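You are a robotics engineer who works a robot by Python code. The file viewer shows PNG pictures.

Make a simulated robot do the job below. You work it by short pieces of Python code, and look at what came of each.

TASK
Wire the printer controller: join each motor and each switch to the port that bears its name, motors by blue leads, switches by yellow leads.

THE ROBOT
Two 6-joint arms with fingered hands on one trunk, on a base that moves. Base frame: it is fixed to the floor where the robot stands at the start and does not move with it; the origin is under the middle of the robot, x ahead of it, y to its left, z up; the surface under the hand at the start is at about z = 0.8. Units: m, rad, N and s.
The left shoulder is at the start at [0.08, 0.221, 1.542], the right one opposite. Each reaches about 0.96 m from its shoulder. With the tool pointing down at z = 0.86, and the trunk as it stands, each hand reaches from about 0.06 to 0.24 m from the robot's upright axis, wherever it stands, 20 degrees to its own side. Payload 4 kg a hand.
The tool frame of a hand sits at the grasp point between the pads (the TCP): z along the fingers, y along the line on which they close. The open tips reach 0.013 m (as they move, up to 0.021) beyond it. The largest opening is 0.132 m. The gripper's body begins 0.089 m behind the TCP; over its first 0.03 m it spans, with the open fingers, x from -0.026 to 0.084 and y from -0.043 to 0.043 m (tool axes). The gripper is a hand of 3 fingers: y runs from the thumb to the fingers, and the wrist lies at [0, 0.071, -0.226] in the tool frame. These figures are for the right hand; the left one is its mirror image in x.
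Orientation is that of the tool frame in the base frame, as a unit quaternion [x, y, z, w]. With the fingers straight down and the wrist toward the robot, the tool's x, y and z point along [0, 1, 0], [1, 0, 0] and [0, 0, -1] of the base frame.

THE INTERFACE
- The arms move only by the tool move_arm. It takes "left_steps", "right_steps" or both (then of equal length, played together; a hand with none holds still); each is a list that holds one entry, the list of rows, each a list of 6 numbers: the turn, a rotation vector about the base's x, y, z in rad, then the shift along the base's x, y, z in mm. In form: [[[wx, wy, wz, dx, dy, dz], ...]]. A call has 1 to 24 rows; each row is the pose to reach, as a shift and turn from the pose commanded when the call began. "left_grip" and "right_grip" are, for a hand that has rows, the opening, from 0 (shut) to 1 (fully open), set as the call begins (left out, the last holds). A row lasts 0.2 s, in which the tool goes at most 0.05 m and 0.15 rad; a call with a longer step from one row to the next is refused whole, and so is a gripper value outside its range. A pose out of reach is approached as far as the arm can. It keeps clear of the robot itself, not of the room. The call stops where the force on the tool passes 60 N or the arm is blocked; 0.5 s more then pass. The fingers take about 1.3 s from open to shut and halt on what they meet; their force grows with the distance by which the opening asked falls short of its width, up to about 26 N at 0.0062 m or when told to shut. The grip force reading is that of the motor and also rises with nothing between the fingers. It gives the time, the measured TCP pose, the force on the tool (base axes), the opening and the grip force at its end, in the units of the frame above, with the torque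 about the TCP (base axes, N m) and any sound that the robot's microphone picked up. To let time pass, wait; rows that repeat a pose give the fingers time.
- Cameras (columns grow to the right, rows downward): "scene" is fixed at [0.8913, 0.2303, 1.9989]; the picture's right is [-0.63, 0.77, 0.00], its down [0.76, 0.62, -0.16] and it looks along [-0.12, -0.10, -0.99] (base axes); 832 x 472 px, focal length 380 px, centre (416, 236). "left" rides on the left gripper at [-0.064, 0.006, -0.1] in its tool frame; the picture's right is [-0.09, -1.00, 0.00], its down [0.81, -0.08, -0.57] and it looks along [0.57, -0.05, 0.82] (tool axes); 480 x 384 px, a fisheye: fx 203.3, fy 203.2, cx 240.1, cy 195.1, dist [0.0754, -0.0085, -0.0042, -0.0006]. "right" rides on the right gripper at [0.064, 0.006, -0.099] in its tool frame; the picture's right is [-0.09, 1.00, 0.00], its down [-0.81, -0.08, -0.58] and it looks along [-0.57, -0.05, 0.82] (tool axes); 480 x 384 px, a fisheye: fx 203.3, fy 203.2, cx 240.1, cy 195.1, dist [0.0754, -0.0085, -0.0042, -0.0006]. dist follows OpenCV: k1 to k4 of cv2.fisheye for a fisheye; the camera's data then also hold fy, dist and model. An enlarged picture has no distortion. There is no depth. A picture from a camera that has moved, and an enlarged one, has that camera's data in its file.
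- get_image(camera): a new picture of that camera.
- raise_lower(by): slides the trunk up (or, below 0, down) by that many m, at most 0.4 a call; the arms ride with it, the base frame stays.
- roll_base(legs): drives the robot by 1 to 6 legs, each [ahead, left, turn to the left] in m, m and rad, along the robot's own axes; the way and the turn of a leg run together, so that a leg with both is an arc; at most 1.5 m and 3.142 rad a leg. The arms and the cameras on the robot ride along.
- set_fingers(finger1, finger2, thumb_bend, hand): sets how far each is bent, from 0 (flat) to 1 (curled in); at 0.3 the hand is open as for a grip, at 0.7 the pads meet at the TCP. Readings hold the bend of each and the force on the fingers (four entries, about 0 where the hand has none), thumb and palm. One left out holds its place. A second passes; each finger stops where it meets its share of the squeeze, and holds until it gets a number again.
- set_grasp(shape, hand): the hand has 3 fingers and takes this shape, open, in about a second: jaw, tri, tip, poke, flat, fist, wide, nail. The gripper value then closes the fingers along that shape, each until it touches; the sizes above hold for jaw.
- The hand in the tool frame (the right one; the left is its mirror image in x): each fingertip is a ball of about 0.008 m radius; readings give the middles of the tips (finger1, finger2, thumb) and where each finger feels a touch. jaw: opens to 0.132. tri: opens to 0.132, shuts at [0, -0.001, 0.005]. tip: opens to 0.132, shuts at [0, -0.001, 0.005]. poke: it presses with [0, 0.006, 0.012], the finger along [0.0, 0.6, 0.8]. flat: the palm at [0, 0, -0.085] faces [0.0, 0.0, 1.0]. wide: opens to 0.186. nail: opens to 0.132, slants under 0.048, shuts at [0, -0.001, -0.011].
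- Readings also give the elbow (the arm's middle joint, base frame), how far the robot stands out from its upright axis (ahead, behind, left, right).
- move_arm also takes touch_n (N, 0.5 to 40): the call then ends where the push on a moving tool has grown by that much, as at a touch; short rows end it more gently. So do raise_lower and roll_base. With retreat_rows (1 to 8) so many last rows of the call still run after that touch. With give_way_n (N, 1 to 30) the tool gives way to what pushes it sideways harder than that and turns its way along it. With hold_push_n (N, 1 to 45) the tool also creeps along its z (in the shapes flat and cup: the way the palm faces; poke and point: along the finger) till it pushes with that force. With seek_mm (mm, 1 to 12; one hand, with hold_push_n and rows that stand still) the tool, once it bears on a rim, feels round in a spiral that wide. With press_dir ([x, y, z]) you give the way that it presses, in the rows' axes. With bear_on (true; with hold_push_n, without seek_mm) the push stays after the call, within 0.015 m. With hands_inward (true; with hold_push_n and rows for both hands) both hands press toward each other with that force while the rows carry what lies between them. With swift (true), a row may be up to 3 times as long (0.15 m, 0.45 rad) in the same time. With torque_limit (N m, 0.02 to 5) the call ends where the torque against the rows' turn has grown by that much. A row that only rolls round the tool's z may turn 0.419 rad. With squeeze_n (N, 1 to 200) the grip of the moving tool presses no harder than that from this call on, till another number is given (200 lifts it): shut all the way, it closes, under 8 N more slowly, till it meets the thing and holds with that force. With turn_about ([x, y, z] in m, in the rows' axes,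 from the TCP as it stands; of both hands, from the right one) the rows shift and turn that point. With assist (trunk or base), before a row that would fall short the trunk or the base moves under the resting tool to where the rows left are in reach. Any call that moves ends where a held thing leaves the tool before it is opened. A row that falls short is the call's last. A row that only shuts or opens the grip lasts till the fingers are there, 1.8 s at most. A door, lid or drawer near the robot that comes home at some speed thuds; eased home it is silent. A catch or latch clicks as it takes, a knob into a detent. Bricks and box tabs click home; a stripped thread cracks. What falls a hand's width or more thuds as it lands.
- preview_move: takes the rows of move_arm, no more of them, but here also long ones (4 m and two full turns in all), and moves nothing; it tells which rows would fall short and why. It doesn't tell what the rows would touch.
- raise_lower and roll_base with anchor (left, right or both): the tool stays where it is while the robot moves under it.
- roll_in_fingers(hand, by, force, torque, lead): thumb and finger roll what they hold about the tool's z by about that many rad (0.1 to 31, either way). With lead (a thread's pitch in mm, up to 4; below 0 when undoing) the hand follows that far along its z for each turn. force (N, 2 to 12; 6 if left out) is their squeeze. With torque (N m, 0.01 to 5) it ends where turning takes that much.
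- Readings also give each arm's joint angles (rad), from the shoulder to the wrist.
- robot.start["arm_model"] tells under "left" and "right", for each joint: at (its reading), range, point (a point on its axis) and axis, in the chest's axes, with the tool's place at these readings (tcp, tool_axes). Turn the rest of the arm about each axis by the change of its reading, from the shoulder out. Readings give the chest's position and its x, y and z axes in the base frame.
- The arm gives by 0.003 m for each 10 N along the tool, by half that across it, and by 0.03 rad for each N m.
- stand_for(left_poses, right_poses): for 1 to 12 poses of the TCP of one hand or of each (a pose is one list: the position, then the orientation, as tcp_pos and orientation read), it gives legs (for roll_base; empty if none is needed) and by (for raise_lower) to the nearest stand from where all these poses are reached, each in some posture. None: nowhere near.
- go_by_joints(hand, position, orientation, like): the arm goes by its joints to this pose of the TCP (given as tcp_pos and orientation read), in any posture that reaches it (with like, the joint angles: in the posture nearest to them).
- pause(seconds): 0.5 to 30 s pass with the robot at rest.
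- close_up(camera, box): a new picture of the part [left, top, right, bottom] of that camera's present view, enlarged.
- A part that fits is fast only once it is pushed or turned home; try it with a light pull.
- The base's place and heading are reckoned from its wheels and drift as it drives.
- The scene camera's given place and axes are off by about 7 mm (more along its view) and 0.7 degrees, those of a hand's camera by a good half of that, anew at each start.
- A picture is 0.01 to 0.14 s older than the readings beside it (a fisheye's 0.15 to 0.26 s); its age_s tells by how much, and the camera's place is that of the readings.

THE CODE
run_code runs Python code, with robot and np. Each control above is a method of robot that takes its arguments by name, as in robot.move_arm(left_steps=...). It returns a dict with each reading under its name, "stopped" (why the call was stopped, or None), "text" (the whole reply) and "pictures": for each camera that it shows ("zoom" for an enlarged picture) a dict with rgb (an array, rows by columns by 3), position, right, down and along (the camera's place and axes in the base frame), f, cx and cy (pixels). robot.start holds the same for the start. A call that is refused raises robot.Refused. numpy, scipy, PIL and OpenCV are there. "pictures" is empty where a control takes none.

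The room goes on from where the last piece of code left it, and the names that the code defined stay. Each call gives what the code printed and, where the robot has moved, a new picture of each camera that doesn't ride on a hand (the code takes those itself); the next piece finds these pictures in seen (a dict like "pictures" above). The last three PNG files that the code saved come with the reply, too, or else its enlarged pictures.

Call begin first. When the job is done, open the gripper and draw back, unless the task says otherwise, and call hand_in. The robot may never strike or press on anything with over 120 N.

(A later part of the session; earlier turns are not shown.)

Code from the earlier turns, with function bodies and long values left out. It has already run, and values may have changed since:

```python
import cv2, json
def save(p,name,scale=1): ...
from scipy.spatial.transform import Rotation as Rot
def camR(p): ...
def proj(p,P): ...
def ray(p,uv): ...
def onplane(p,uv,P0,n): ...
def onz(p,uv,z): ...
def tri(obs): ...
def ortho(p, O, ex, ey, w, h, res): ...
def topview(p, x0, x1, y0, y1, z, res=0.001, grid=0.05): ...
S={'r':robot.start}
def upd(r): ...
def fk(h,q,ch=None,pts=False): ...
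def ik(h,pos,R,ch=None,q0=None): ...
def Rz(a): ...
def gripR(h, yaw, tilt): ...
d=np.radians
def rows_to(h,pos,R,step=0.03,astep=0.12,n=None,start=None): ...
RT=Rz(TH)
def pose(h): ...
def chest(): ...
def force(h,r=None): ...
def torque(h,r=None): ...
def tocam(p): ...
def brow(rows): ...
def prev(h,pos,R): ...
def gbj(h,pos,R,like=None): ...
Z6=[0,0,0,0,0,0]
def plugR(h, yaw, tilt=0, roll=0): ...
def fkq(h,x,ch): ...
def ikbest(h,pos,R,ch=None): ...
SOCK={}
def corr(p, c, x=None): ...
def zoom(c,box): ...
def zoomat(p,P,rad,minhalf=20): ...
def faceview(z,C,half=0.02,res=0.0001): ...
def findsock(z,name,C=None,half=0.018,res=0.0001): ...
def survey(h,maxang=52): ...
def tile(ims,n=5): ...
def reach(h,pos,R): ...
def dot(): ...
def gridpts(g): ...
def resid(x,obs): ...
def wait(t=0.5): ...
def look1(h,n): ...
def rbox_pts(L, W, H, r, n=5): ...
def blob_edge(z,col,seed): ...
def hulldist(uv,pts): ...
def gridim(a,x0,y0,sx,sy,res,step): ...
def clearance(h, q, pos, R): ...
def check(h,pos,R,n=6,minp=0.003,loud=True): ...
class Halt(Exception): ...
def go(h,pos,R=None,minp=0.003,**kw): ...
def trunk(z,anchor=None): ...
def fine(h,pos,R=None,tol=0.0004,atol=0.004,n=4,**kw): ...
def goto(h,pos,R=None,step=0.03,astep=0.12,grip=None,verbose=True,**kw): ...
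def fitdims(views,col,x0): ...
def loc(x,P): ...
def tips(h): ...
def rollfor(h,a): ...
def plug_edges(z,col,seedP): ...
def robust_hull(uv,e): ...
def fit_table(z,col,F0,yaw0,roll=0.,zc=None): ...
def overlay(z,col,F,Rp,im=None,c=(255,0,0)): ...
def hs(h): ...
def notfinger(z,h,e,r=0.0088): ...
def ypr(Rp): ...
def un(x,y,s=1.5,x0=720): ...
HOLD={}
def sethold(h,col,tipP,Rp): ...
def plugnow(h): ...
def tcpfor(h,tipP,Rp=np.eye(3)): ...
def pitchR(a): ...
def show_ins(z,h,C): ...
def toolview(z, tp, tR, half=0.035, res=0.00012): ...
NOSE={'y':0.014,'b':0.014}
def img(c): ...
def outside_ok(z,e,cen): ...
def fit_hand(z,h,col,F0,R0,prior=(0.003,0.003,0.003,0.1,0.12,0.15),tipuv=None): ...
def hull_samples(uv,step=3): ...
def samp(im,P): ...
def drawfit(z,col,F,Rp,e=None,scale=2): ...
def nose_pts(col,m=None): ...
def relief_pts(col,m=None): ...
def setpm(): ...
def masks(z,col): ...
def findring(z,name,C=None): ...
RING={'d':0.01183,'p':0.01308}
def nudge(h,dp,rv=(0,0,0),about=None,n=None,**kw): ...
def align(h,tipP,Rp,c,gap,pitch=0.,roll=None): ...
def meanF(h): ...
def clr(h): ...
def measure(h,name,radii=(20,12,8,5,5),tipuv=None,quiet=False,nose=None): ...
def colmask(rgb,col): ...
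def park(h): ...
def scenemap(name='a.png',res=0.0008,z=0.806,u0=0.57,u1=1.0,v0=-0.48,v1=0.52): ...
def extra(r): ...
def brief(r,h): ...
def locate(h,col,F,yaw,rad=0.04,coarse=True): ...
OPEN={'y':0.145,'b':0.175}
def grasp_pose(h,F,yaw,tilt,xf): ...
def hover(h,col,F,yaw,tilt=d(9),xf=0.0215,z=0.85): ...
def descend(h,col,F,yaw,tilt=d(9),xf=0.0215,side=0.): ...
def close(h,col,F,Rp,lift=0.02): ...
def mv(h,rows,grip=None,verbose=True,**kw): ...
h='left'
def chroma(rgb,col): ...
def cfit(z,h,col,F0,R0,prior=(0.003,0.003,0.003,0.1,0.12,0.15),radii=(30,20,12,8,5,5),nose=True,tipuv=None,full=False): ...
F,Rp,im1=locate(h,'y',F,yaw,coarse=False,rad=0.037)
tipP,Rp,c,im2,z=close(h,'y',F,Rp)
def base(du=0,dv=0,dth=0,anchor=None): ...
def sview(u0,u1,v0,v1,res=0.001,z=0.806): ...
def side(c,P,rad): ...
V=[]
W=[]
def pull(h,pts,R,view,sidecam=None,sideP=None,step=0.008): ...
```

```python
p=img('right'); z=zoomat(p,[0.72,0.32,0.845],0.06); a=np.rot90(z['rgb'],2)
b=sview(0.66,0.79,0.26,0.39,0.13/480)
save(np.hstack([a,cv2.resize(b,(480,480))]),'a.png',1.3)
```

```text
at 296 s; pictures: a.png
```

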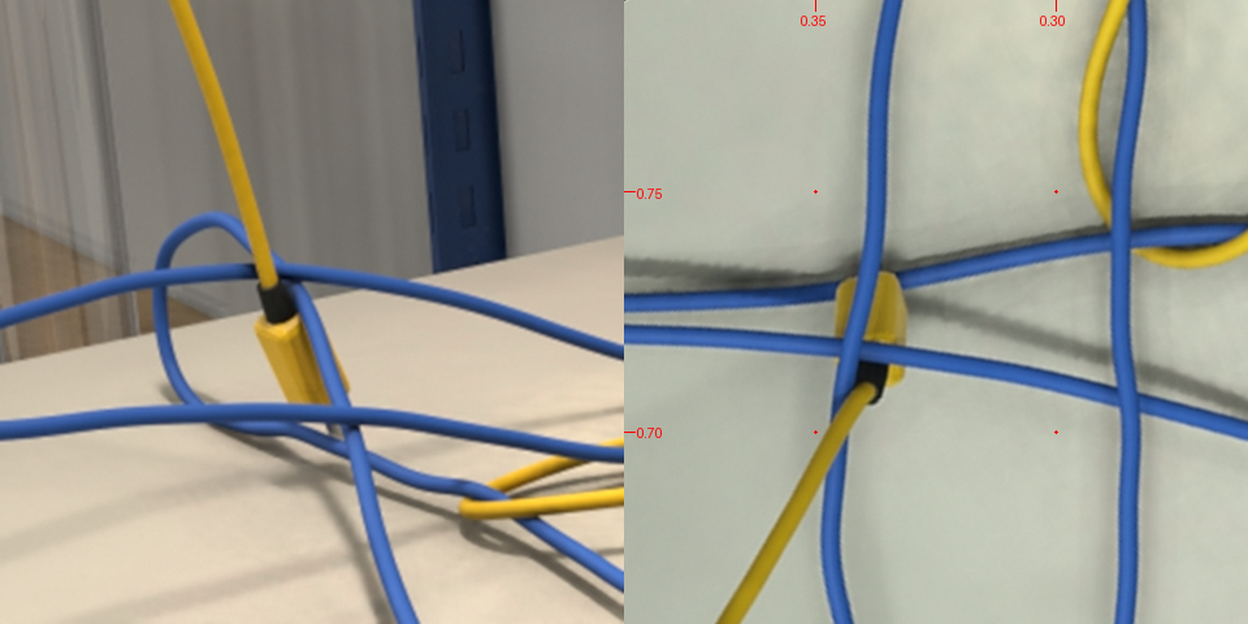

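```python
pull(h,[[0.72,0.33,1.37],[0.77,0.32,1.375],[0.77,0.32,1.41]],plugR(h,0,d(65)),(0.58,0.98,0.1,0.5),'right',[0.74,0.34,0.9])
```

```text
at 309 s; pictures: scene, a.png
```

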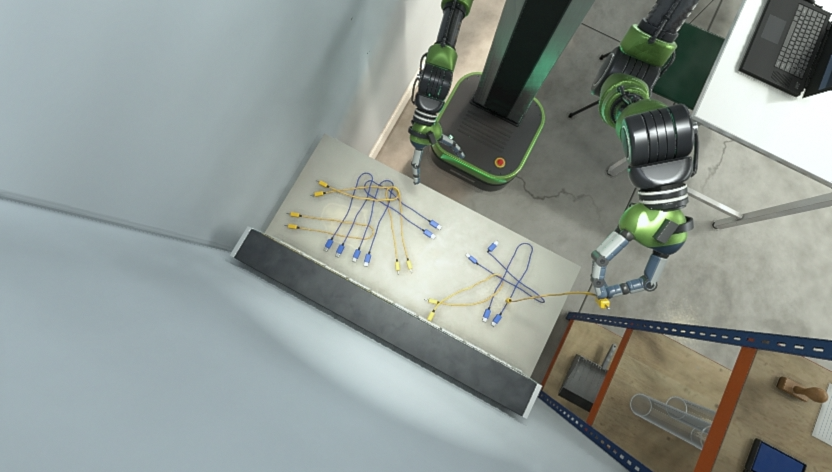

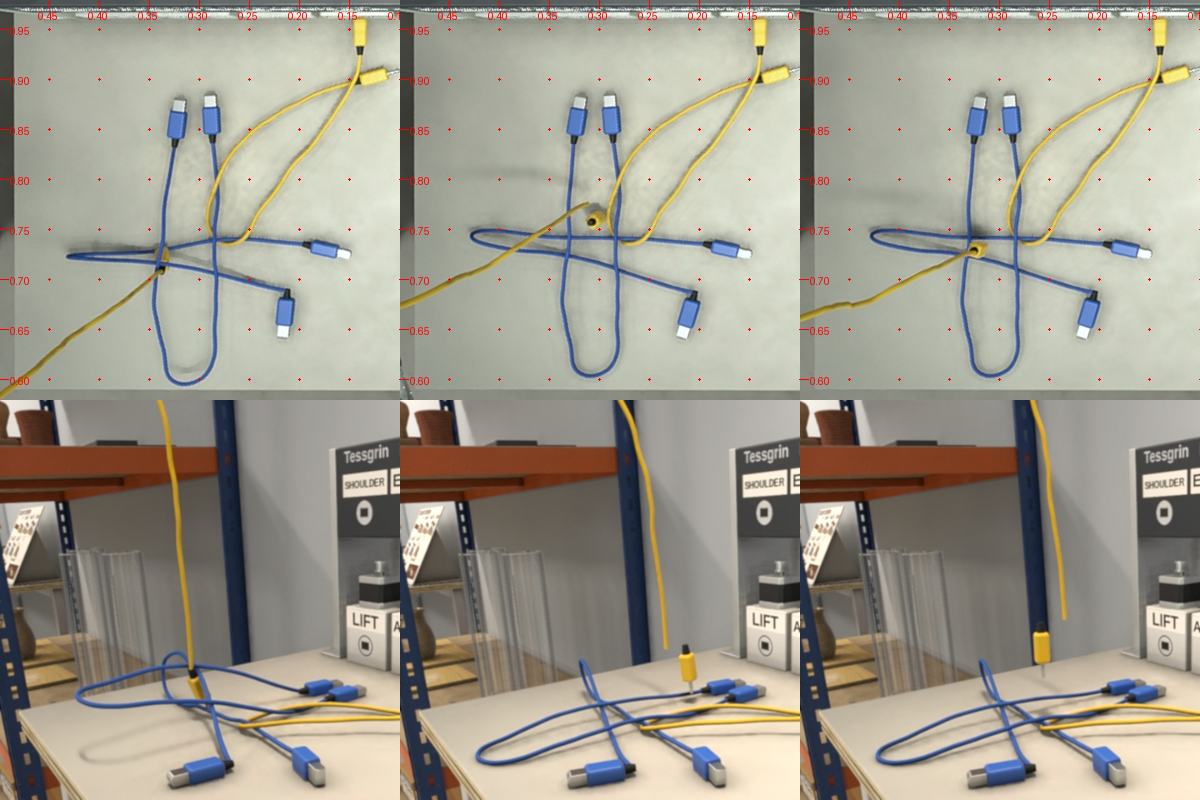

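```python
from scipy.spatial.transform import Slerp
def gopath(h,poses,step=0.012,astep=0.06,minp=0.003,dry=False,**kw):
    p0,R0=pose(h); pts=[]; pp,RR=p0,R0
    for P,R in poses:
        P=np.array(P,float); rv=Rot.from_matrix(R@RR.T).as_rotvec()
        n=max(1,int(np.ceil(max(np.linalg.norm(P-pp)/step,np.linalg.norm(rv)/astep))))
        pts+=[(pp+(P-pp)*k/n,Rot.from_rotvec(rv*k/n).as_matrix()@RR) for k in range(1,n+1)]; pp,RR=P,R
    q=np.array(S['r'][h+'_joint angles']); bad=False
    for P,R in pts[2::3]+[pts[-1]]:
        q,e,m=ik(h,P,R,q0=q); c=clearance(h,q,P,R)
        if e>0.001 or m<0.165 or c[0]<minp or c[2]<0: print('PATH FAIL',P,round(e,3),round(m,2),np.round(c,3),q.round(2)); bad=True; break
    if bad: raise Halt('path')
    if dry: return
    for i in range(0,len(pts),24):
        rows=[np.r_[Rot.from_matrix(R@R0.T).as_rotvec(),(P-p0)*1000] for P,R in pts[i:i+24]]
        r=mv(h,rows,verbose=False,**kw)
        if r['stopped']: raise Halt(r['stopped'])
        if any('reach' in x for x in extra(r)): raise Halt('reach')
        p0,R0=pts[min(i+23,len(pts)-1)]
    return r
def layposes(h,path,total=0.555,lead=0.035,zmin=0.875,yaw=0.,tmax=60,ds=0.03,tend=12):
    path=np.array(path,float); seg=np.linalg.norm(np.diff(path,axis=0),axis=1); cum=np.r_[0,np.cumsum(seg)]
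    at=lambda s:np.array([np.interp(s,cum,path[:,0]),np.interp(s,cum,path[:,1])])
    out=[]
    for s in np.arange(0,cum[-1]+1e-6,ds):
        z=max(zmin,0.8+total-s-min(0.015,s*0.3)); P=at(min(s+min(lead,0.01+s*0.6),cum[-1]))
        tl=np.interp(z,[zmin,1.12],[tend,tmax]); out.append((np.array([P[0],P[1],z]),plugR(h,yaw,d(tl))))
    return out
park('right') if False else go('right',[0.56,-0.2,0.97],plugR('right',d(40),d(38)),step=0.04)
go(h,[0.80,0.125,1.41],plugR(h,0,d(62)),step=0.012); wait(4)
LP=layposes(h,[(0.815,0.12),(0.67,0.12),(0.635,0.105),(0.635,0.075),(0.67,0.06),(0.84,0.045),(0.89,0.01)])
print([p[0].round(3) for p in LP])
gopath(h,[(LP[0][0]+[0,0,0.02],LP[0][1])],step=0.008); wait(3)
gopath(h,LP[:6],step=0.008); wait(0.5)
V=[sview(0.58,0.98,-0.1,0.3)]
save(np.hstack(V),'a.png')
```

```text
[array([0.805, 0.12 , 1.355]), array([0.757, 0.12 , 1.316]), array([0.72, 0.12, 1.28]), array([0.69, 0.12, 1.25]), array([0.661, 0.116, 1.22 ]), array([0.635, 0.103, 1.19 ]), array([0.637, 0.074, 1.16 ]), array([0.664, 0.062, 1.13 ]), array([0.694, 0.058, 1.1  ]), array([0.724, 0.055, 1.07 ]), array([0.754, 0.053, 1.04 ]), array([0.783, 0.05 , 1.01 ]), array([0.813, 0.047, 0.98 ]), array([0.843, 0.043, 0.95 ]), array([0.867, 0.026, 0.92 ]), array([0.89, 0.01, 0.89]), array([0.89 , 0.01 , 0.875])]
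at 338 s; pictures: scene, a.png
```

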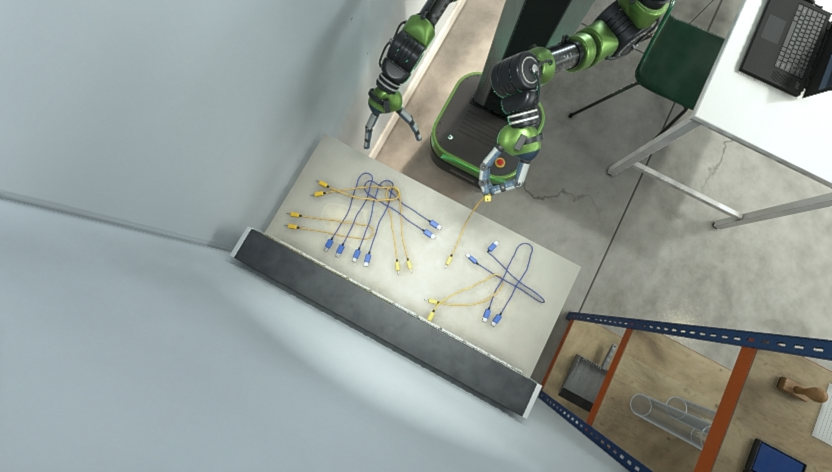

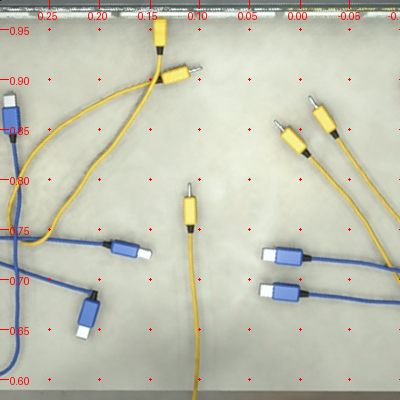

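```python
gopath(h,LP[6:10],step=0.008)
go('right',[0.52,-0.24,0.95],plugR('right',d(0),d(30)),step=0.04)
base(0.18,-0.04,anchor='left')
trunk(1.50,anchor='both')
gopath(h,LP[10:13],step=0.008)
base(0.14,-0.04,anchor='both')
gopath(h,LP[13:],step=0.008); wait(0.6)
tipP,Rp,c,im,z=measure(h,None,radii=(30,20,12,8,5,5))
save(np.hstack([cv2.resize(sview(0.58,0.98,-0.1,0.3),(480,480)),im]),'a.png')
```

```text
base [ 0.197  -0.0399  1.5776]  
base [ 0.3398 -0.0802  1.5014]  
front-tcp [19.8  3.8 -8.6] ypr [12.8  5.8  5.7] res 0.98 n 42
at 365 s; pictures: scene, a.png
```

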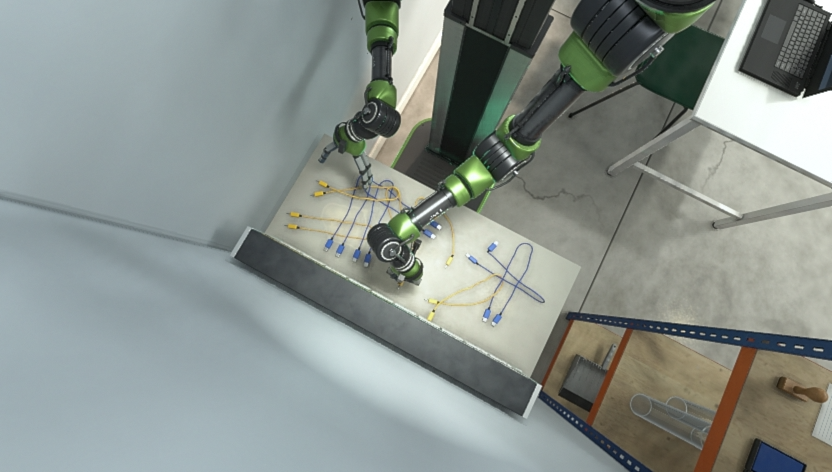

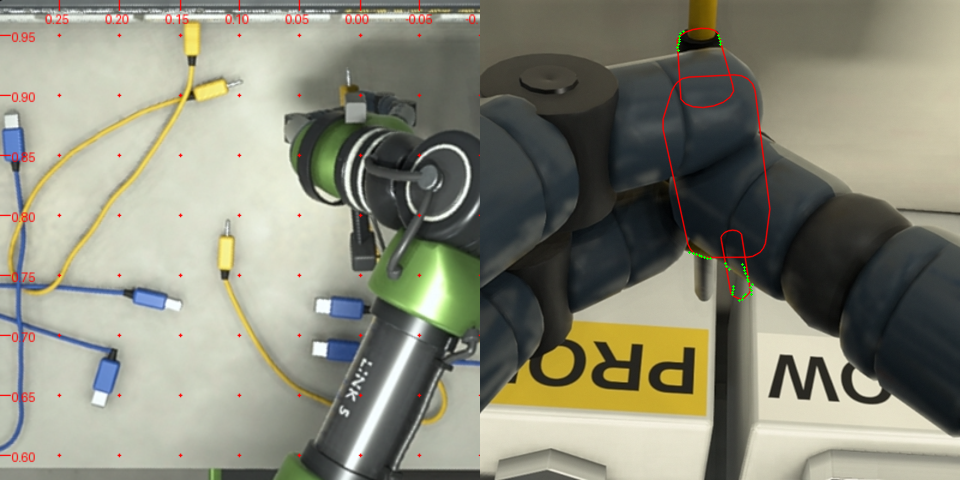

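```python
hs(h); print(S['r'].get('left_touch'))
go('right',[0.80,-0.24,0.87],plugR('right',d(55),d(40)),step=0.03); wait(0.6)
p=img('right'); z=zoomat(p,pose('left')[0]+[0,0,-0.01],0.045)
pl=img('left'); zl=zoomat(pl,pose('left')[0]+[0,0,-0.01],0.04)
save(np.hstack([np.rot90(z['rgb'],2),zl['rgb']]),'a.png',1.3)
```

```text
left pos [0.8904 0.007  0.8752] F [-1.3 -0.3 -0.7] w 0.0060 g 23.8 stop=None
  tips [[-0.0126, 0.0028, 0.0009], [0.0125, 0.0111, 0.0058], [-0.0006, -0.0023, -0.0007]] ff [0.1, 10.7, 0.0, 0.0, 15.0, 0.1] bend [0.73, 0.68, 0.8]
[None, [0.007, 0.0108, 0.015], [0.002, -0.0012, 0.0063]]
at 368 s; pictures: scene, a.png
```

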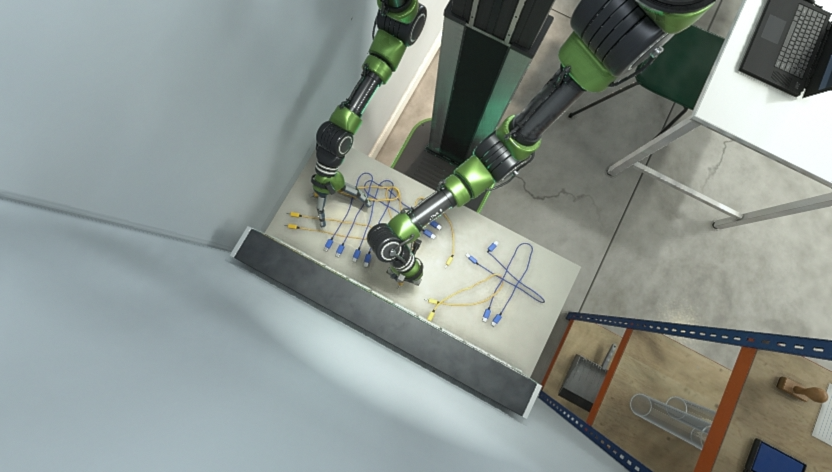

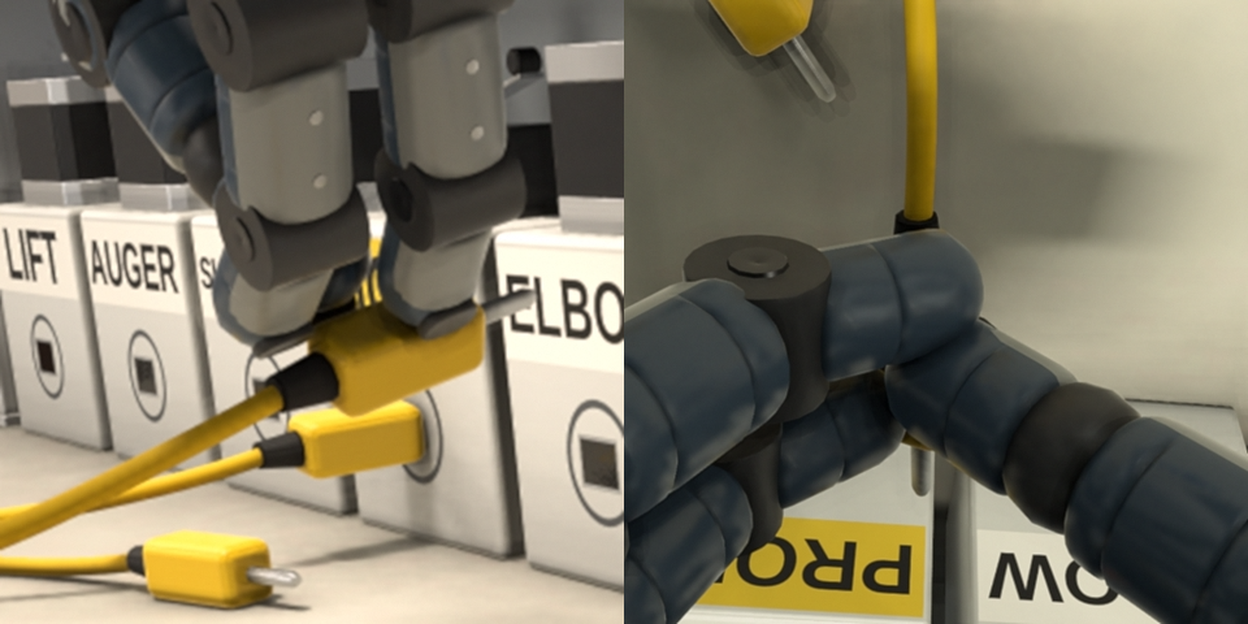

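```python
go(h,[0.893,0.05,0.845],plugR(h,0,d(5)),step=0.008,touch_n=3)
r=mv(h,[[0,0,0,0,0,-1.5*k] for k in range(1,17)],touch_n=2.5)
mv(h,[Z6],grip=0.2); wait(0.5)
p0,R0=pose(h); go(h,[p0[0]-0.005,p0[1],0.85],R0,step=0.008); wait(0.6)
F,Rp,im=locate(h,'y',[0.915,0.048],0.0)
save(np.hstack([im,img(h)['rgb'][:,:,:].repeat(1,0)[np.linspace(0,383,480).astype(int)]]),'a.png')
```

```text
left pos [0.8934 0.0513 0.8254] F [ 0.2  0.1 -0.2] w 0.0060 g 24.1 stop=stopped in row 16 (left hand): the force on the tool changed 
left pos [0.8932 0.0514 0.8254] F [-0.8 -0.   0.3] w 0.0278 g 0.1 stop=None 
  plug [0.9157 0.0517 0.8066] [24.8  0.3  2.6] res 0.16 n 209
at 377 s; pictures: scene, a.png
```

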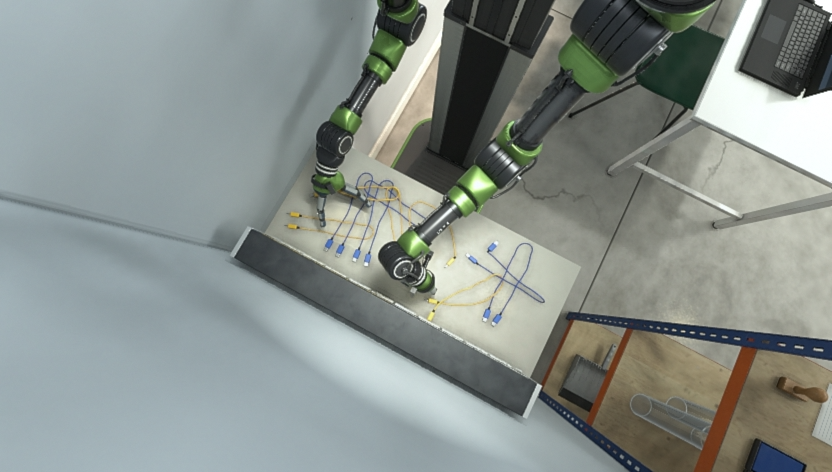

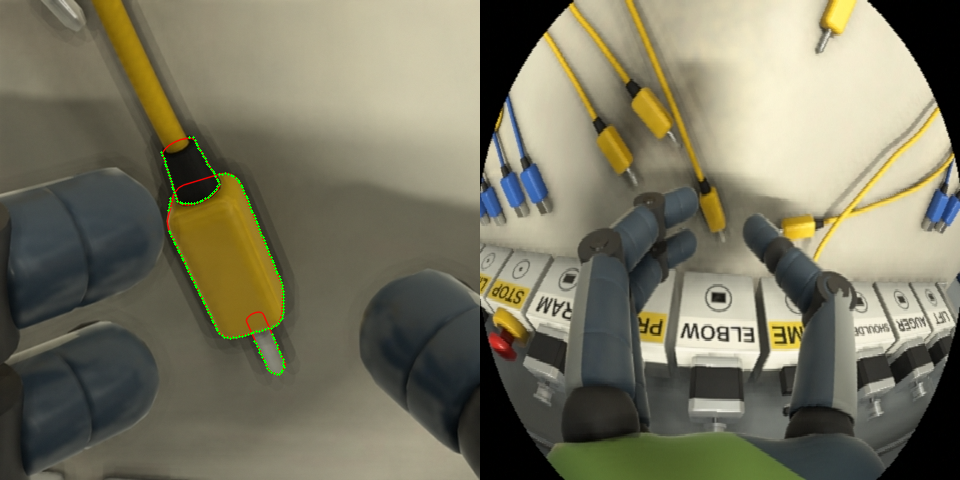

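```python
def descend(h,col,F,yaw,tilt=d(2),xf=0.0215,side=0.):
    P,R=grasp_pose(h,F,yaw,tilt,xf); P=P+R[:,1]*side
    go(h,[P[0],P[1],0.834],R,step=0.01,grip=OPEN[col]); go(h,[P[0],P[1],0.8275],R,step=0.004,touch_n=4); wait(0.6)
    F,Rp,im=locate(h,col,F,yaw,coarse=False,rad=0.037); yaw=np.radians(ypr(Rp)[0])
    P,R=grasp_pose(h,F,yaw,tilt,xf); P=P+R[:,1]*side; tp,tR=pose(h); dp=P-tp
    if np.hypot(*dp[:2])>0.0007: nudge(h,[dp[0],dp[1],0],Rot.from_matrix(R@tR.T).as_rotvec())
    r=mv(h,[[0,0,0,0,0,-1.0*k] for k in range(1,21)],touch_n=3,verbose=False); 
    r=mv(h,[[0,0,0,0,0,-0.6],[0,0,0,0,0,-1.2]],verbose=False); Fm=meanF(h)
    T=tips(h); print('  tip heights',T[:,2],'ff',S['r'][h+'_finger forces'],'F',Fm.round(1))
    F2,Rp,im=locate(h,col,F,yaw,coarse=False,rad=0.037)
    tp,tR=pose(h); print('  plug front in tool',(tR.T@(F2-tp)*1000).round(1),'tips y',np.array(S['r'][h+'_fingertips'])[:,1])
    return F2,Rp,im
def gripinfo(h):
    r=S['r']; H=HOLD[h]; col=H['col']; Fm=H['tip']-H['R'][:,0]*NOSE[col]
    T=(np.array(r[h+'_fingertips'])-Fm)@H['R']*1000
    print('  w',r[h+'_width'],'ff',np.array(r[h+'_finger forces'])[[0,1,4]],'tips in plug frame',T.round(1).tolist())
def close(h,col,F,Rp,lift=0.02,sq=10):
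    mv(h,[Z6],grip=0,squeeze_n=sq,verbose=False)
    sethold(h,col,F+Rp[:,0]*NOSE[col],Rp)
    mv(h,[[0,0,0,0,0,lift*1000*k/5] for k in range(1,6)],verbose=False); wait(0.6)
    out=measure(h,None,radii=(30,20,12,8,5,5)); gripinfo(h); return out
F,Rp,im1=descend(h,'y',F,np.radians(ypr(Rp)[0]),tilt=d(2.5))
tipP,Rp,c,im2,z=close(h,'y',F,Rp)
go(h,[0.885,0.03,0.85],plugR(h,d(-10),d(5),-0.03),step=0.01)
for k in range(3):
    wait(8); tipP,Rp,c,im3,z=measure(h,None); gripinfo(h)
save(np.hstack([im1,im2,im3]),'a.png')
```

```text
CHECK FAIL left [0.8964 0.0422 0.8275] clear [0.0016 0.0145 0.4502] margin 0.25 q [-0.31  0.47  0.    0.82 -0.51 -1.73 -0.78]
Traceback (most recent call last):
  File "code63", line 22, in <module>
    F,Rp,im1=descend(h,'y',F,np.radians(ypr(Rp)[0]),tilt=d(2.5))
             ~~~~~~~^^^^^^^^^^^^^^^^^^^^^^^^^^^^^^^^^^^^^^^^^^^^
  File "code63", line 3, in descend
    go(h,[P[0],P[1],0.834],R,step=0.01,grip=OPEN[col]); go(h,[P[0],P[1],0.8275],R,step=0.004,touch_n=4); wait(0.6)
                                                        ~~^^^^^^^^^^^^^^^^^^^^^^^^^^^^^^^^^^^^^^^^^^^^^
  File "code27", line 35, in go
    if not check(h,pos,R,minp=minp): raise Halt('check')
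                                     ^^^^^^^^^^^^^^^^^^^
Halt: check
at 379 s; pictures: scene
```

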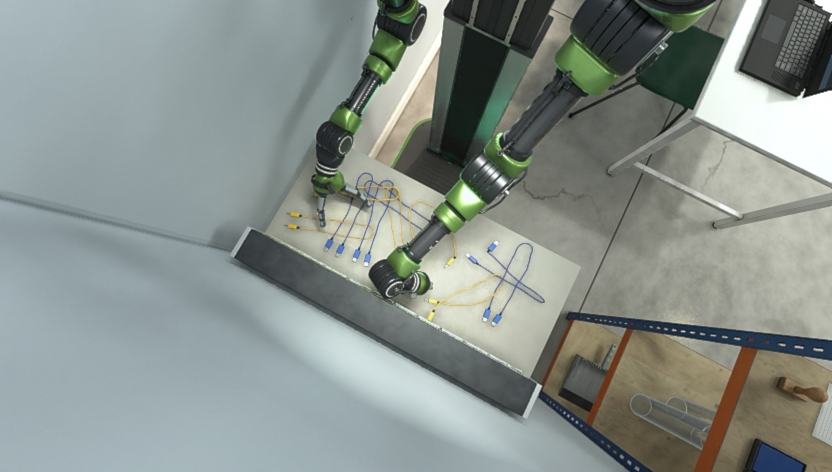

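```python
DYAW={'v':d(8)}
def grasp_pose(h,F,yaw,tilt,xf):
    s=1 if h=='left' else -1
    R=plugR(h,yaw-s*DYAW['v'],tilt,-0.03*s)
    return F-Rz(yaw)[:,0]*xf+R[:,1]*0.0005,R
DYAW['v']=d(11)
F,Rp,im1=descend(h,'y',F,np.radians(ypr(Rp)[0]),tilt=d(2.5))
DYAW['v']=d(8)
tipP,Rp,c,im2,z=close(h,'y',F,Rp)
go(h,[0.885,0.03,0.85],plugR(h,d(-10),d(5),-0.03),step=0.01)
for k in range(3):
    wait(8); tipP,Rp,c,im3,z=measure(h,None); gripinfo(h)
save(np.hstack([im1,im2,im3]),'a.png')
```

```text
plug [0.9163 0.0511 0.8064] [24.7 -0.3  2.2] res 0.21 n 225
left pos [0.8983 0.0419 0.8148] F [ 0.2 -0.2  1.3] w 0.0194 g 0.0 stop=stopped in row 17 (left hand): the force on the tool changed 
  tip heights [0.8094 0.811  0.8098] ff [0.1, 0.1, 0.1, 0.0, 3.0, 0.0] F [0.6 0.4 2.8]
  plug [0.9173 0.0521 0.8065] [25.1 -0.1  2.3] res 0.41 n 213
  plug front in tool [20.9 -5.5  8.7] tips y [ 0.0173  0.0169 -0.0189]
front-tcp [21.3  7.5 -7.6] ypr [21.3  1.   5.4] res 0.46 n 152
  w 0.009 ff [4.8 4.5 9.5] tips in plug frame [[-35.7, -8.7, 4.0], [-11.8, -12.5, 4.5], [-20.7, 12.2, 3.4]]
front-tcp [21.6 -1.2 -6.9] ypr [-2.1  3.9  4.6] res 0.44 n 165
  w 0.009 ff [4.8 4.5 9.4] tips in plug frame [[-34.4, -9.0, 4.6], [-10.6, -13.0, 4.7], [-19.3, 11.8, 4.0]]
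front-tcp [21.6 -1.1 -6.8] ypr [-2.1  4.   5.2] res 0.49 n 163
  w 0.009 ff [4.8 4.6 9.4] tips in plug frame [[-34.4, -9.1, 4.7], [-10.5, -13.0, 4.8], [-19.3, 11.8, 3.8]]
front-tcp [21.6 -1.1 -6.8] ypr [-2.1  4.2  4.9] res 0.46 n 164
  w 0.009 ff [4.8 4.6 9.5] tips in plug frame [[-34.4, -9.1, 4.7], [-10.5, -13.1, 4.7], [-19.3, 11.7, 3.9]]
at 416 s; pictures: scene, a.png
```

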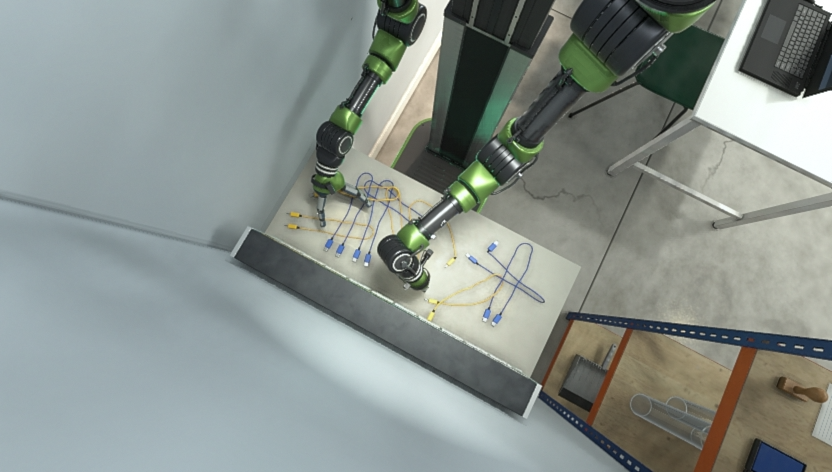

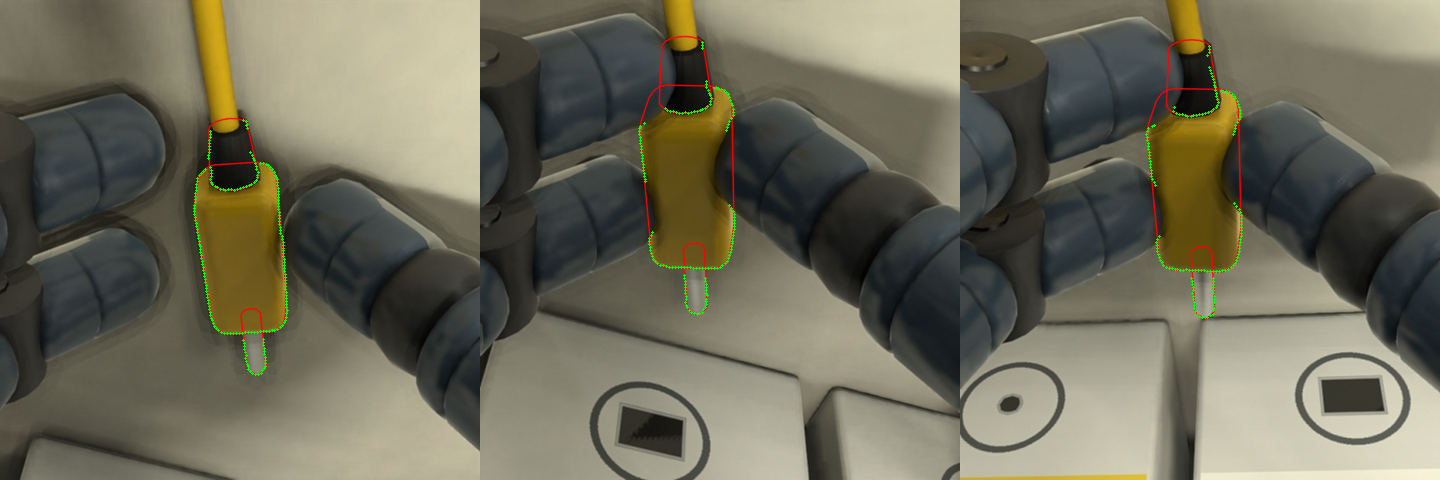

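```python
def plugrot(pitch,roll,yaw=0.): return Rot.from_euler('ZYX',[yaw,-pitch,roll]).as_matrix()
def clr_at(h,name,depth,pitch,roll,ch=None,yaw=0.):
    P,R=tcpfor(h,SOCK[name]+[depth,0,0],plugrot(pitch,roll,yaw)); q,e,m=ik(h,P,R,ch)
    if ch is None: return clearance(h,q,P,R)[0]*1000,e,m
    S0=S['r']; S['r']=dict(S0,**{'chest position':RT@ch[0],'chest axes':(RT@ch[1]).T}); c=clearance(h,q,P,R); S['r']=S0
    return c[0]*1000,e,m
for bv,cz in [(-0.08,1.50),(-0.15,1.50),(-0.08,1.44)]:
    ch=(np.array([0.34,bv,cz]),np.eye(3))
    print(bv,cz,['%d: %.1f (%.3f %.2f)'%((rl,)+clr_at(h,'dPROBE',0.008,d(2),d(rl),ch)) for rl in [-25,-12,0,12,25]])
dot()
```

```text
-0.08 1.5 ['-25: 1.2 (0.000 0.77)', '-12: 1.8 (0.000 0.67)', '0: 2.1 (0.000 0.60)', '12: -10.7 (0.000 0.25)', '25: -12.9 (0.023 0.18)']
-0.15 1.5 ['-25: 1.2 (0.000 0.77)', '-12: 1.8 (0.000 0.69)', '0: 2.1 (0.000 0.61)', '12: -4.6 (0.000 0.55)', '25: -12.8 (0.007 0.18)']
-0.08 1.44 ['-25: 1.2 (0.000 0.56)', '-12: 1.8 (0.000 0.48)', '0: 2.1 (0.000 0.41)', '12: -0.5 (0.000 0.35)', '25: -12.4 (0.000 0.32)']
at 416 s; pictures: dot.png
```

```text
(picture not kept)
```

```python
def approach(h,name,pitch=d(2.5),roll=None):
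    col=HOLD[h]['col']; tipP,Rp=plugnow(h)
    if roll is None: roll=0. if col=='b' else np.radians(np.clip(ypr(Rp)[2],-3,3))
    Rt=plugrot(pitch,roll); C=SOCK[name]+OFF['v']
    P,R=tcpfor(h,C-[0.035,0,-0.008],Rt); go(h,P,R,step=0.012,astep=0.06)
    P,R=tcpfor(h,C-[0.013,0,0],Rt); go(h,P,R,step=0.006); wait(0.6)
    tipP,Rp,c,im,z=measure(h,name)
    if np.linalg.norm(c-C)>0.006: print('socket far from expected')
    OFF['v']=c-SOCK[name]
    for gap in [0.006,0.0025]:
        nudge(h,c-[gap,0,0]-tipP,Rot.from_matrix(Rt@Rp.T).as_rotvec(),about=tipP,touch_n=4); wait(0.6)
        tipP,Rp,c,im,z=measure(h,name)
    return tipP,Rp,c,im
OFF={'v':np.zeros(3)}
def findring_wrap(): pass
def push(h,name,dist,lat=(0,0),swing=0.,touch=8,stepmm=0.8):
    n=max(2,int(np.ceil(dist*1000/stepmm))); rows=[]
    for k in range(1,n+1):
        a=min(1,k/2); rows.append([0,-swing*k/n,0,dist*1000*k/n,lat[0]*1000*a,lat[1]*1000*a])
    r=mv(h,rows,touch_n=touch,verbose=False); ex=extra(r); F_=meanF(h); ex+=extra(S['r'])
    print('  F',F_.round(1),'clear %.1f'%(clr(h)[0]*1000))
    return F_,any('snap' in x or 'click' in x for x in ex),r['stopped']
tipP,Rp,c,im=approach(h,'dPROBE',d(3))
e=c-tipP
F_,snap,st=push(h,'dPROBE',e[0]+0.004,lat=e[1:],touch=5)
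tipP,Rp,c,im2,z=measure(h,'dPROBE',nose=False); gripinfo(h)
save(np.hstack([im,im2]),'a.png')
```

```text
front-tcp [23.3  0.8 -6.2] ypr [-0.2  2.5  3. ] res 0.47 n 161 | ring r 11.64 n 120 off [ 1.9 -2.5 -0.2] | tip-sock [-14.3   2.8   1.7]
front-tcp [21.7 -1.  -7. ] ypr [-0.2  3.1  3.2] res 0.38 n 169 | ring r 11.62 n 114 off [ 1.9 -3.2  0.5] | tip-sock [-5.1 -0.1  0.7]
front-tcp [21.9 -0.  -7.6] ypr [0.2 2.8 3.2] res 0.37 n 168 | ring r 11.71 n 113 off [ 1.1 -2.6 -1. ] | tip-sock [-2.9 -0.3 -0.4]
left pos [ 0.9338 -0.0182  0.8291] F [-3.1 -0.5  0.4] w 0.0081 g 9.8 stop=stopped in row 9 (left hand): the force on the tool changed  
  F [-2.7 -0.5  0.4] clear 6.1
front-tcp [22.2 -4.1 -5.5] ypr [0.6 7.7 4.4] res 0.25 n 121 | ring r 11.62 n 99 off [ 1.8 -4.7 -1.2] | tip-sock [2.1 0.3 1.5]
  w 0.0081 ff [5.2 5.2 9.8] tips in plug frame [[-34.9, -5.1, 5.7], [-11.2, -9.3, 4.0], [-19.8, 15.6, 3.3]]
at 426 s; pictures: scene, a.png
```

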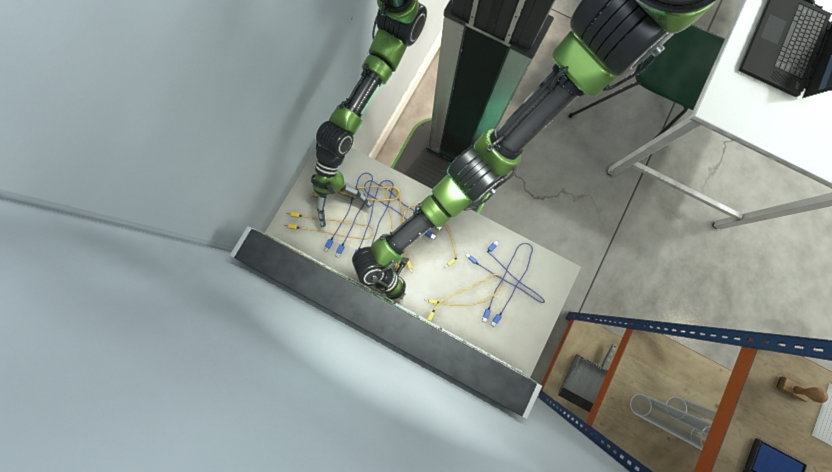

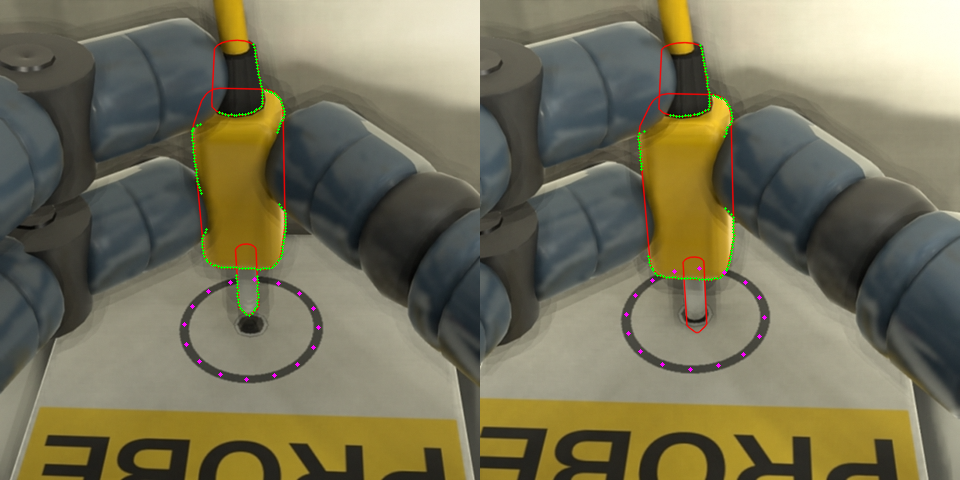

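```python
mv(h,[[0,0,0,0,0,0.7],[0,0,0,0,0,1.4]],grip=0,squeeze_n=16,verbose=False); print(meanF(h))
for k in range(3):
    F_,snap,st=push(h,'dPROBE',0.0024,swing=0.0024/0.3,touch=8)
    tipP,Rp,c,im2,z=measure(h,'dPROBE',nose=False); gripinfo(h)
    if (tipP-c)[0]>0.007 or clr(h)[0]<0.003 or F_[0]<-10: break
save(np.hstack([im2,z['rgb']]),'a.png')
```

```text
[-1.8416 -0.5554  0.    ]
  F [-4.1  0.7 -0.9] clear 6.9
front-tcp [21.3 -1.2 -5.9] ypr [0.7 6.  4.8] res 0.34 n 126 | ring r 11.76 n 97 off [ 0.6 -4.1 -1.4] | tip-sock [3.1 0.3 1.4]
  w 0.0085 ff [ 8.2  7.5 14.6] tips in plug frame [[-34.1, -8.0, 5.2], [-10.3, -12.1, 4.5], [-19.5, 12.6, 3.6]]
  F [-4.9 -1.2  0.1] clear 6.6
front-tcp [22.4 -1.3 -5.5] ypr [0.1 5.4 3.8] res 0.41 n 126 | ring r 11.61 n 95 off [ 1.8 -3.2 -0.4] | tip-sock [5.7 0.2 1.6]
  w 0.0086 ff [ 8.9  7.9 14.5] tips in plug frame [[-35.2, -8.4, 4.4], [-11.3, -12.2, 4.0], [-20.7, 12.4, 3.3]]
  F [-7.9 -0.1  1.2] clear 7.2
front-tcp [22.6 -2.2 -6.4] ypr [0.1 4.9 4.4] res 0.35 n 122 | ring r 11.58 n 95 off [ 2.1 -3.7 -0.3] | tip-sock [6.  0.3 1.5]
  w 0.0089 ff [10.   7.7 15.1] tips in plug frame [[-35.4, -7.4, 4.9], [-11.5, -11.3, 4.8], [-20.9, 13.4, 3.8]]
at 432 s; pictures: scene, a.png
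```

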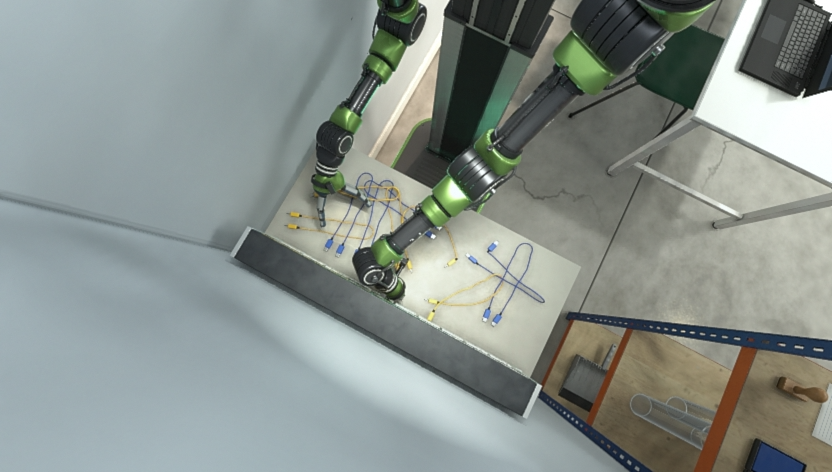

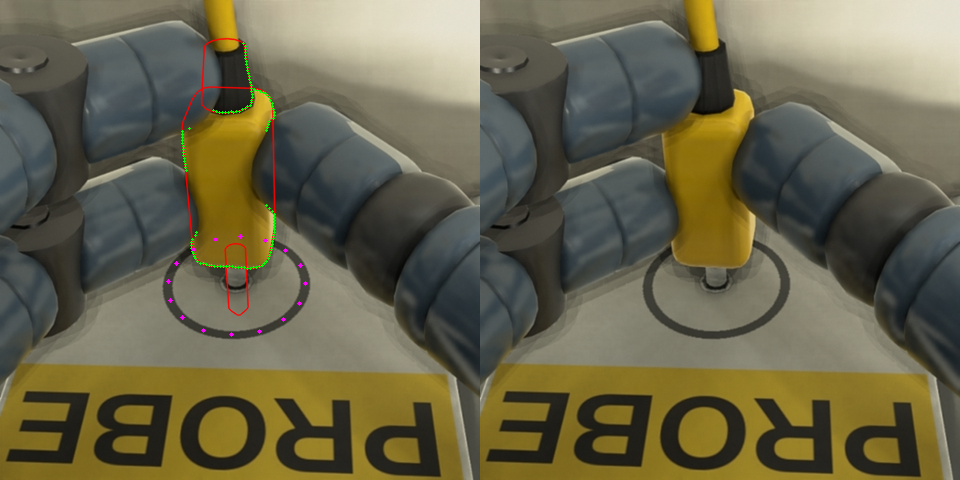

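```python
def depth_of(tipP,Rp,c,z):
    # slide along the camera ray until the plug's axis passes through the socket centre
    dv=tipP-z['position']; dv/=np.linalg.norm(dv); a=Rp[:,0]
    A=np.c_[dv,-a]; t=np.linalg.lstsq(A[[0,2]],(c-tipP)[[0,2]],rcond=None)[0]
    return t[1]
def drive_home(h,name,maxF=24,n=8,swing=1/0.5):
    got=False
    for k in range(n):
        sw=swing if clr(h)[0]>0.005 else 1/0.17
        F_,snap,st=push(h,name,0.0024,swing=0.0024*sw*(name[0]=='d' or clr(h)[0]<0.003),touch=12); got|=snap
        tipP,Rp,c,im2,z=measure(h,name,nose=False,quiet=True); dp=depth_of(tipP,Rp,c,z)
        print('  depth %.1f ypr %s snap %s'%(dp*1000,ypr(Rp).round(1),snap))
        if got or F_[0]<-maxF or clr(h)[0]<0.0015 and name[0]=='d': break
    return got,im2
mv(h,[Z6],grip=0,squeeze_n=24,verbose=False)
got,im=drive_home(h,'dPROBE'); gripinfo(h)
save(im,'a.png')
```

```text
F [-12.3  -0.8   3. ] clear 6.2
  depth 7.2 ypr [-0.2  6.4  6.8] snap False
  F [-15.3   0.1   2.1] clear 7.0
  depth 7.4 ypr [-0.2  6.2  7.9] snap False
  F [-19.6  -0.3   2.7] clear 5.3
  depth 7.6 ypr [0.1 6.  8.2] snap False
  F [-25.4  -1.2   3.7] clear 5.2
  depth 7.8 ypr [0.4 6.3 9.1] snap False
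  w 0.0095 ff [20.5 12.  23.4] tips in plug frame [[-33.2, -6.2, 6.3], [-9.3, -10.3, 6.2], [-18.2, 13.3, 4.9]]
at 439 s; pictures: scene, a.png
```

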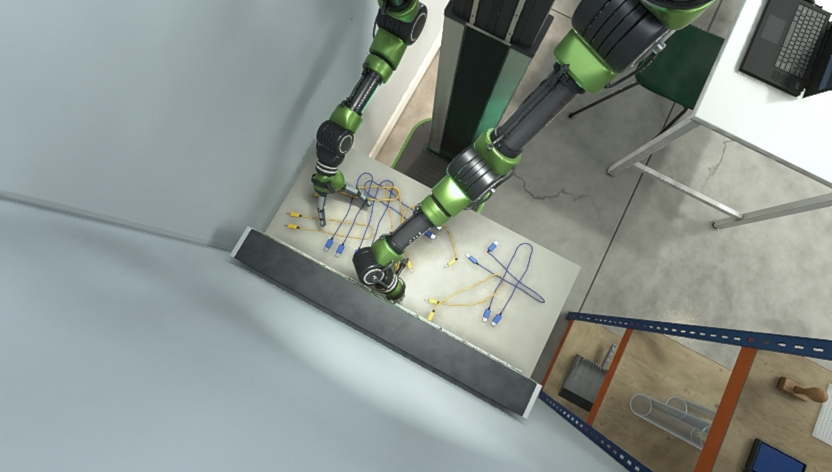

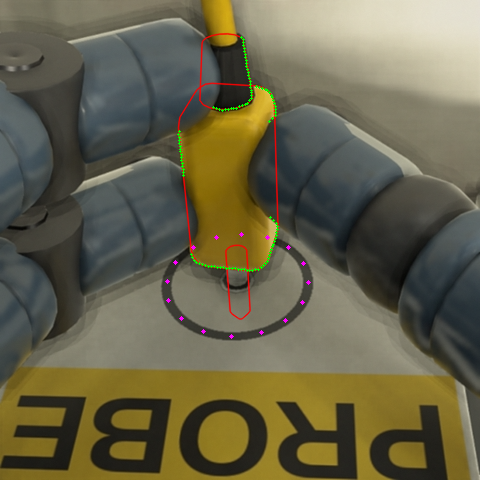

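```python
def unload(h,target=0.,n=6,unswing=0.):
    for k in range(n):
        F_=meanF(h); e=F_-[target,0,0]
        if abs(e[0])<1.3 and np.abs(e[1:]).max()<2.5: break
        dp=np.clip(e*[0.00036,0.0001,0.0001],-0.006,0.006)
        nudge(h,dp,[0,-dp[0]*unswing,0],n=3)
    return F_
print(unload(h,unswing=1/0.4))
def seeplug(h,name,col,depth=None):
    C=SOCK[name]+OFF['v']; dp=NOSE[col] if depth is None else depth
    p=img(h); z=zoomat(p,C-[0.015+NOSE[col]-dp,0,0],0.04)
    c,r,n,rs=findring(z,name,C); k=RING[name[0]]/r
    if n>60 and abs(k-1)<0.03: c=z['position']+(c-z['position'])*k
    F,Rp,e,res=cfit(z,h,col,c-[NOSE[col]-dp,0,0],np.eye(3),nose=False,radii=(20,12,8,5,5),prior=(0.003,0.001,0.001,0.1,0.08,0.08))
    dp=depth_of(F+Rp[:,0]*NOSE[col],Rp,c,z)
    print('  in socket: depth %.1f of %.1f ypr %s res %.2f ring n %d'%(dp*1000,NOSE[col]*1000,ypr(Rp).round(1),res,n))
    return c,dp,Rp,drawfit(z,col,F,Rp,e,1)
mv(h,[Z6],grip=0.15); wait(0.6)
c,dp,Rp,im=seeplug(h,'dPROBE','y',0.0075); save(im,'a.png')
```

```text
[0.41   0.5309 0.2   ]
left pos [ 0.9386 -0.0197  0.8316] F [0.2 0.2 0.6] w 0.0219 g 0.0 stop=None 
  in socket: depth 8.0 of 14.1 ypr [0.4 2.1 6.9] res 0.28 ring n 94
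at 449 s; pictures: scene, a.png
```

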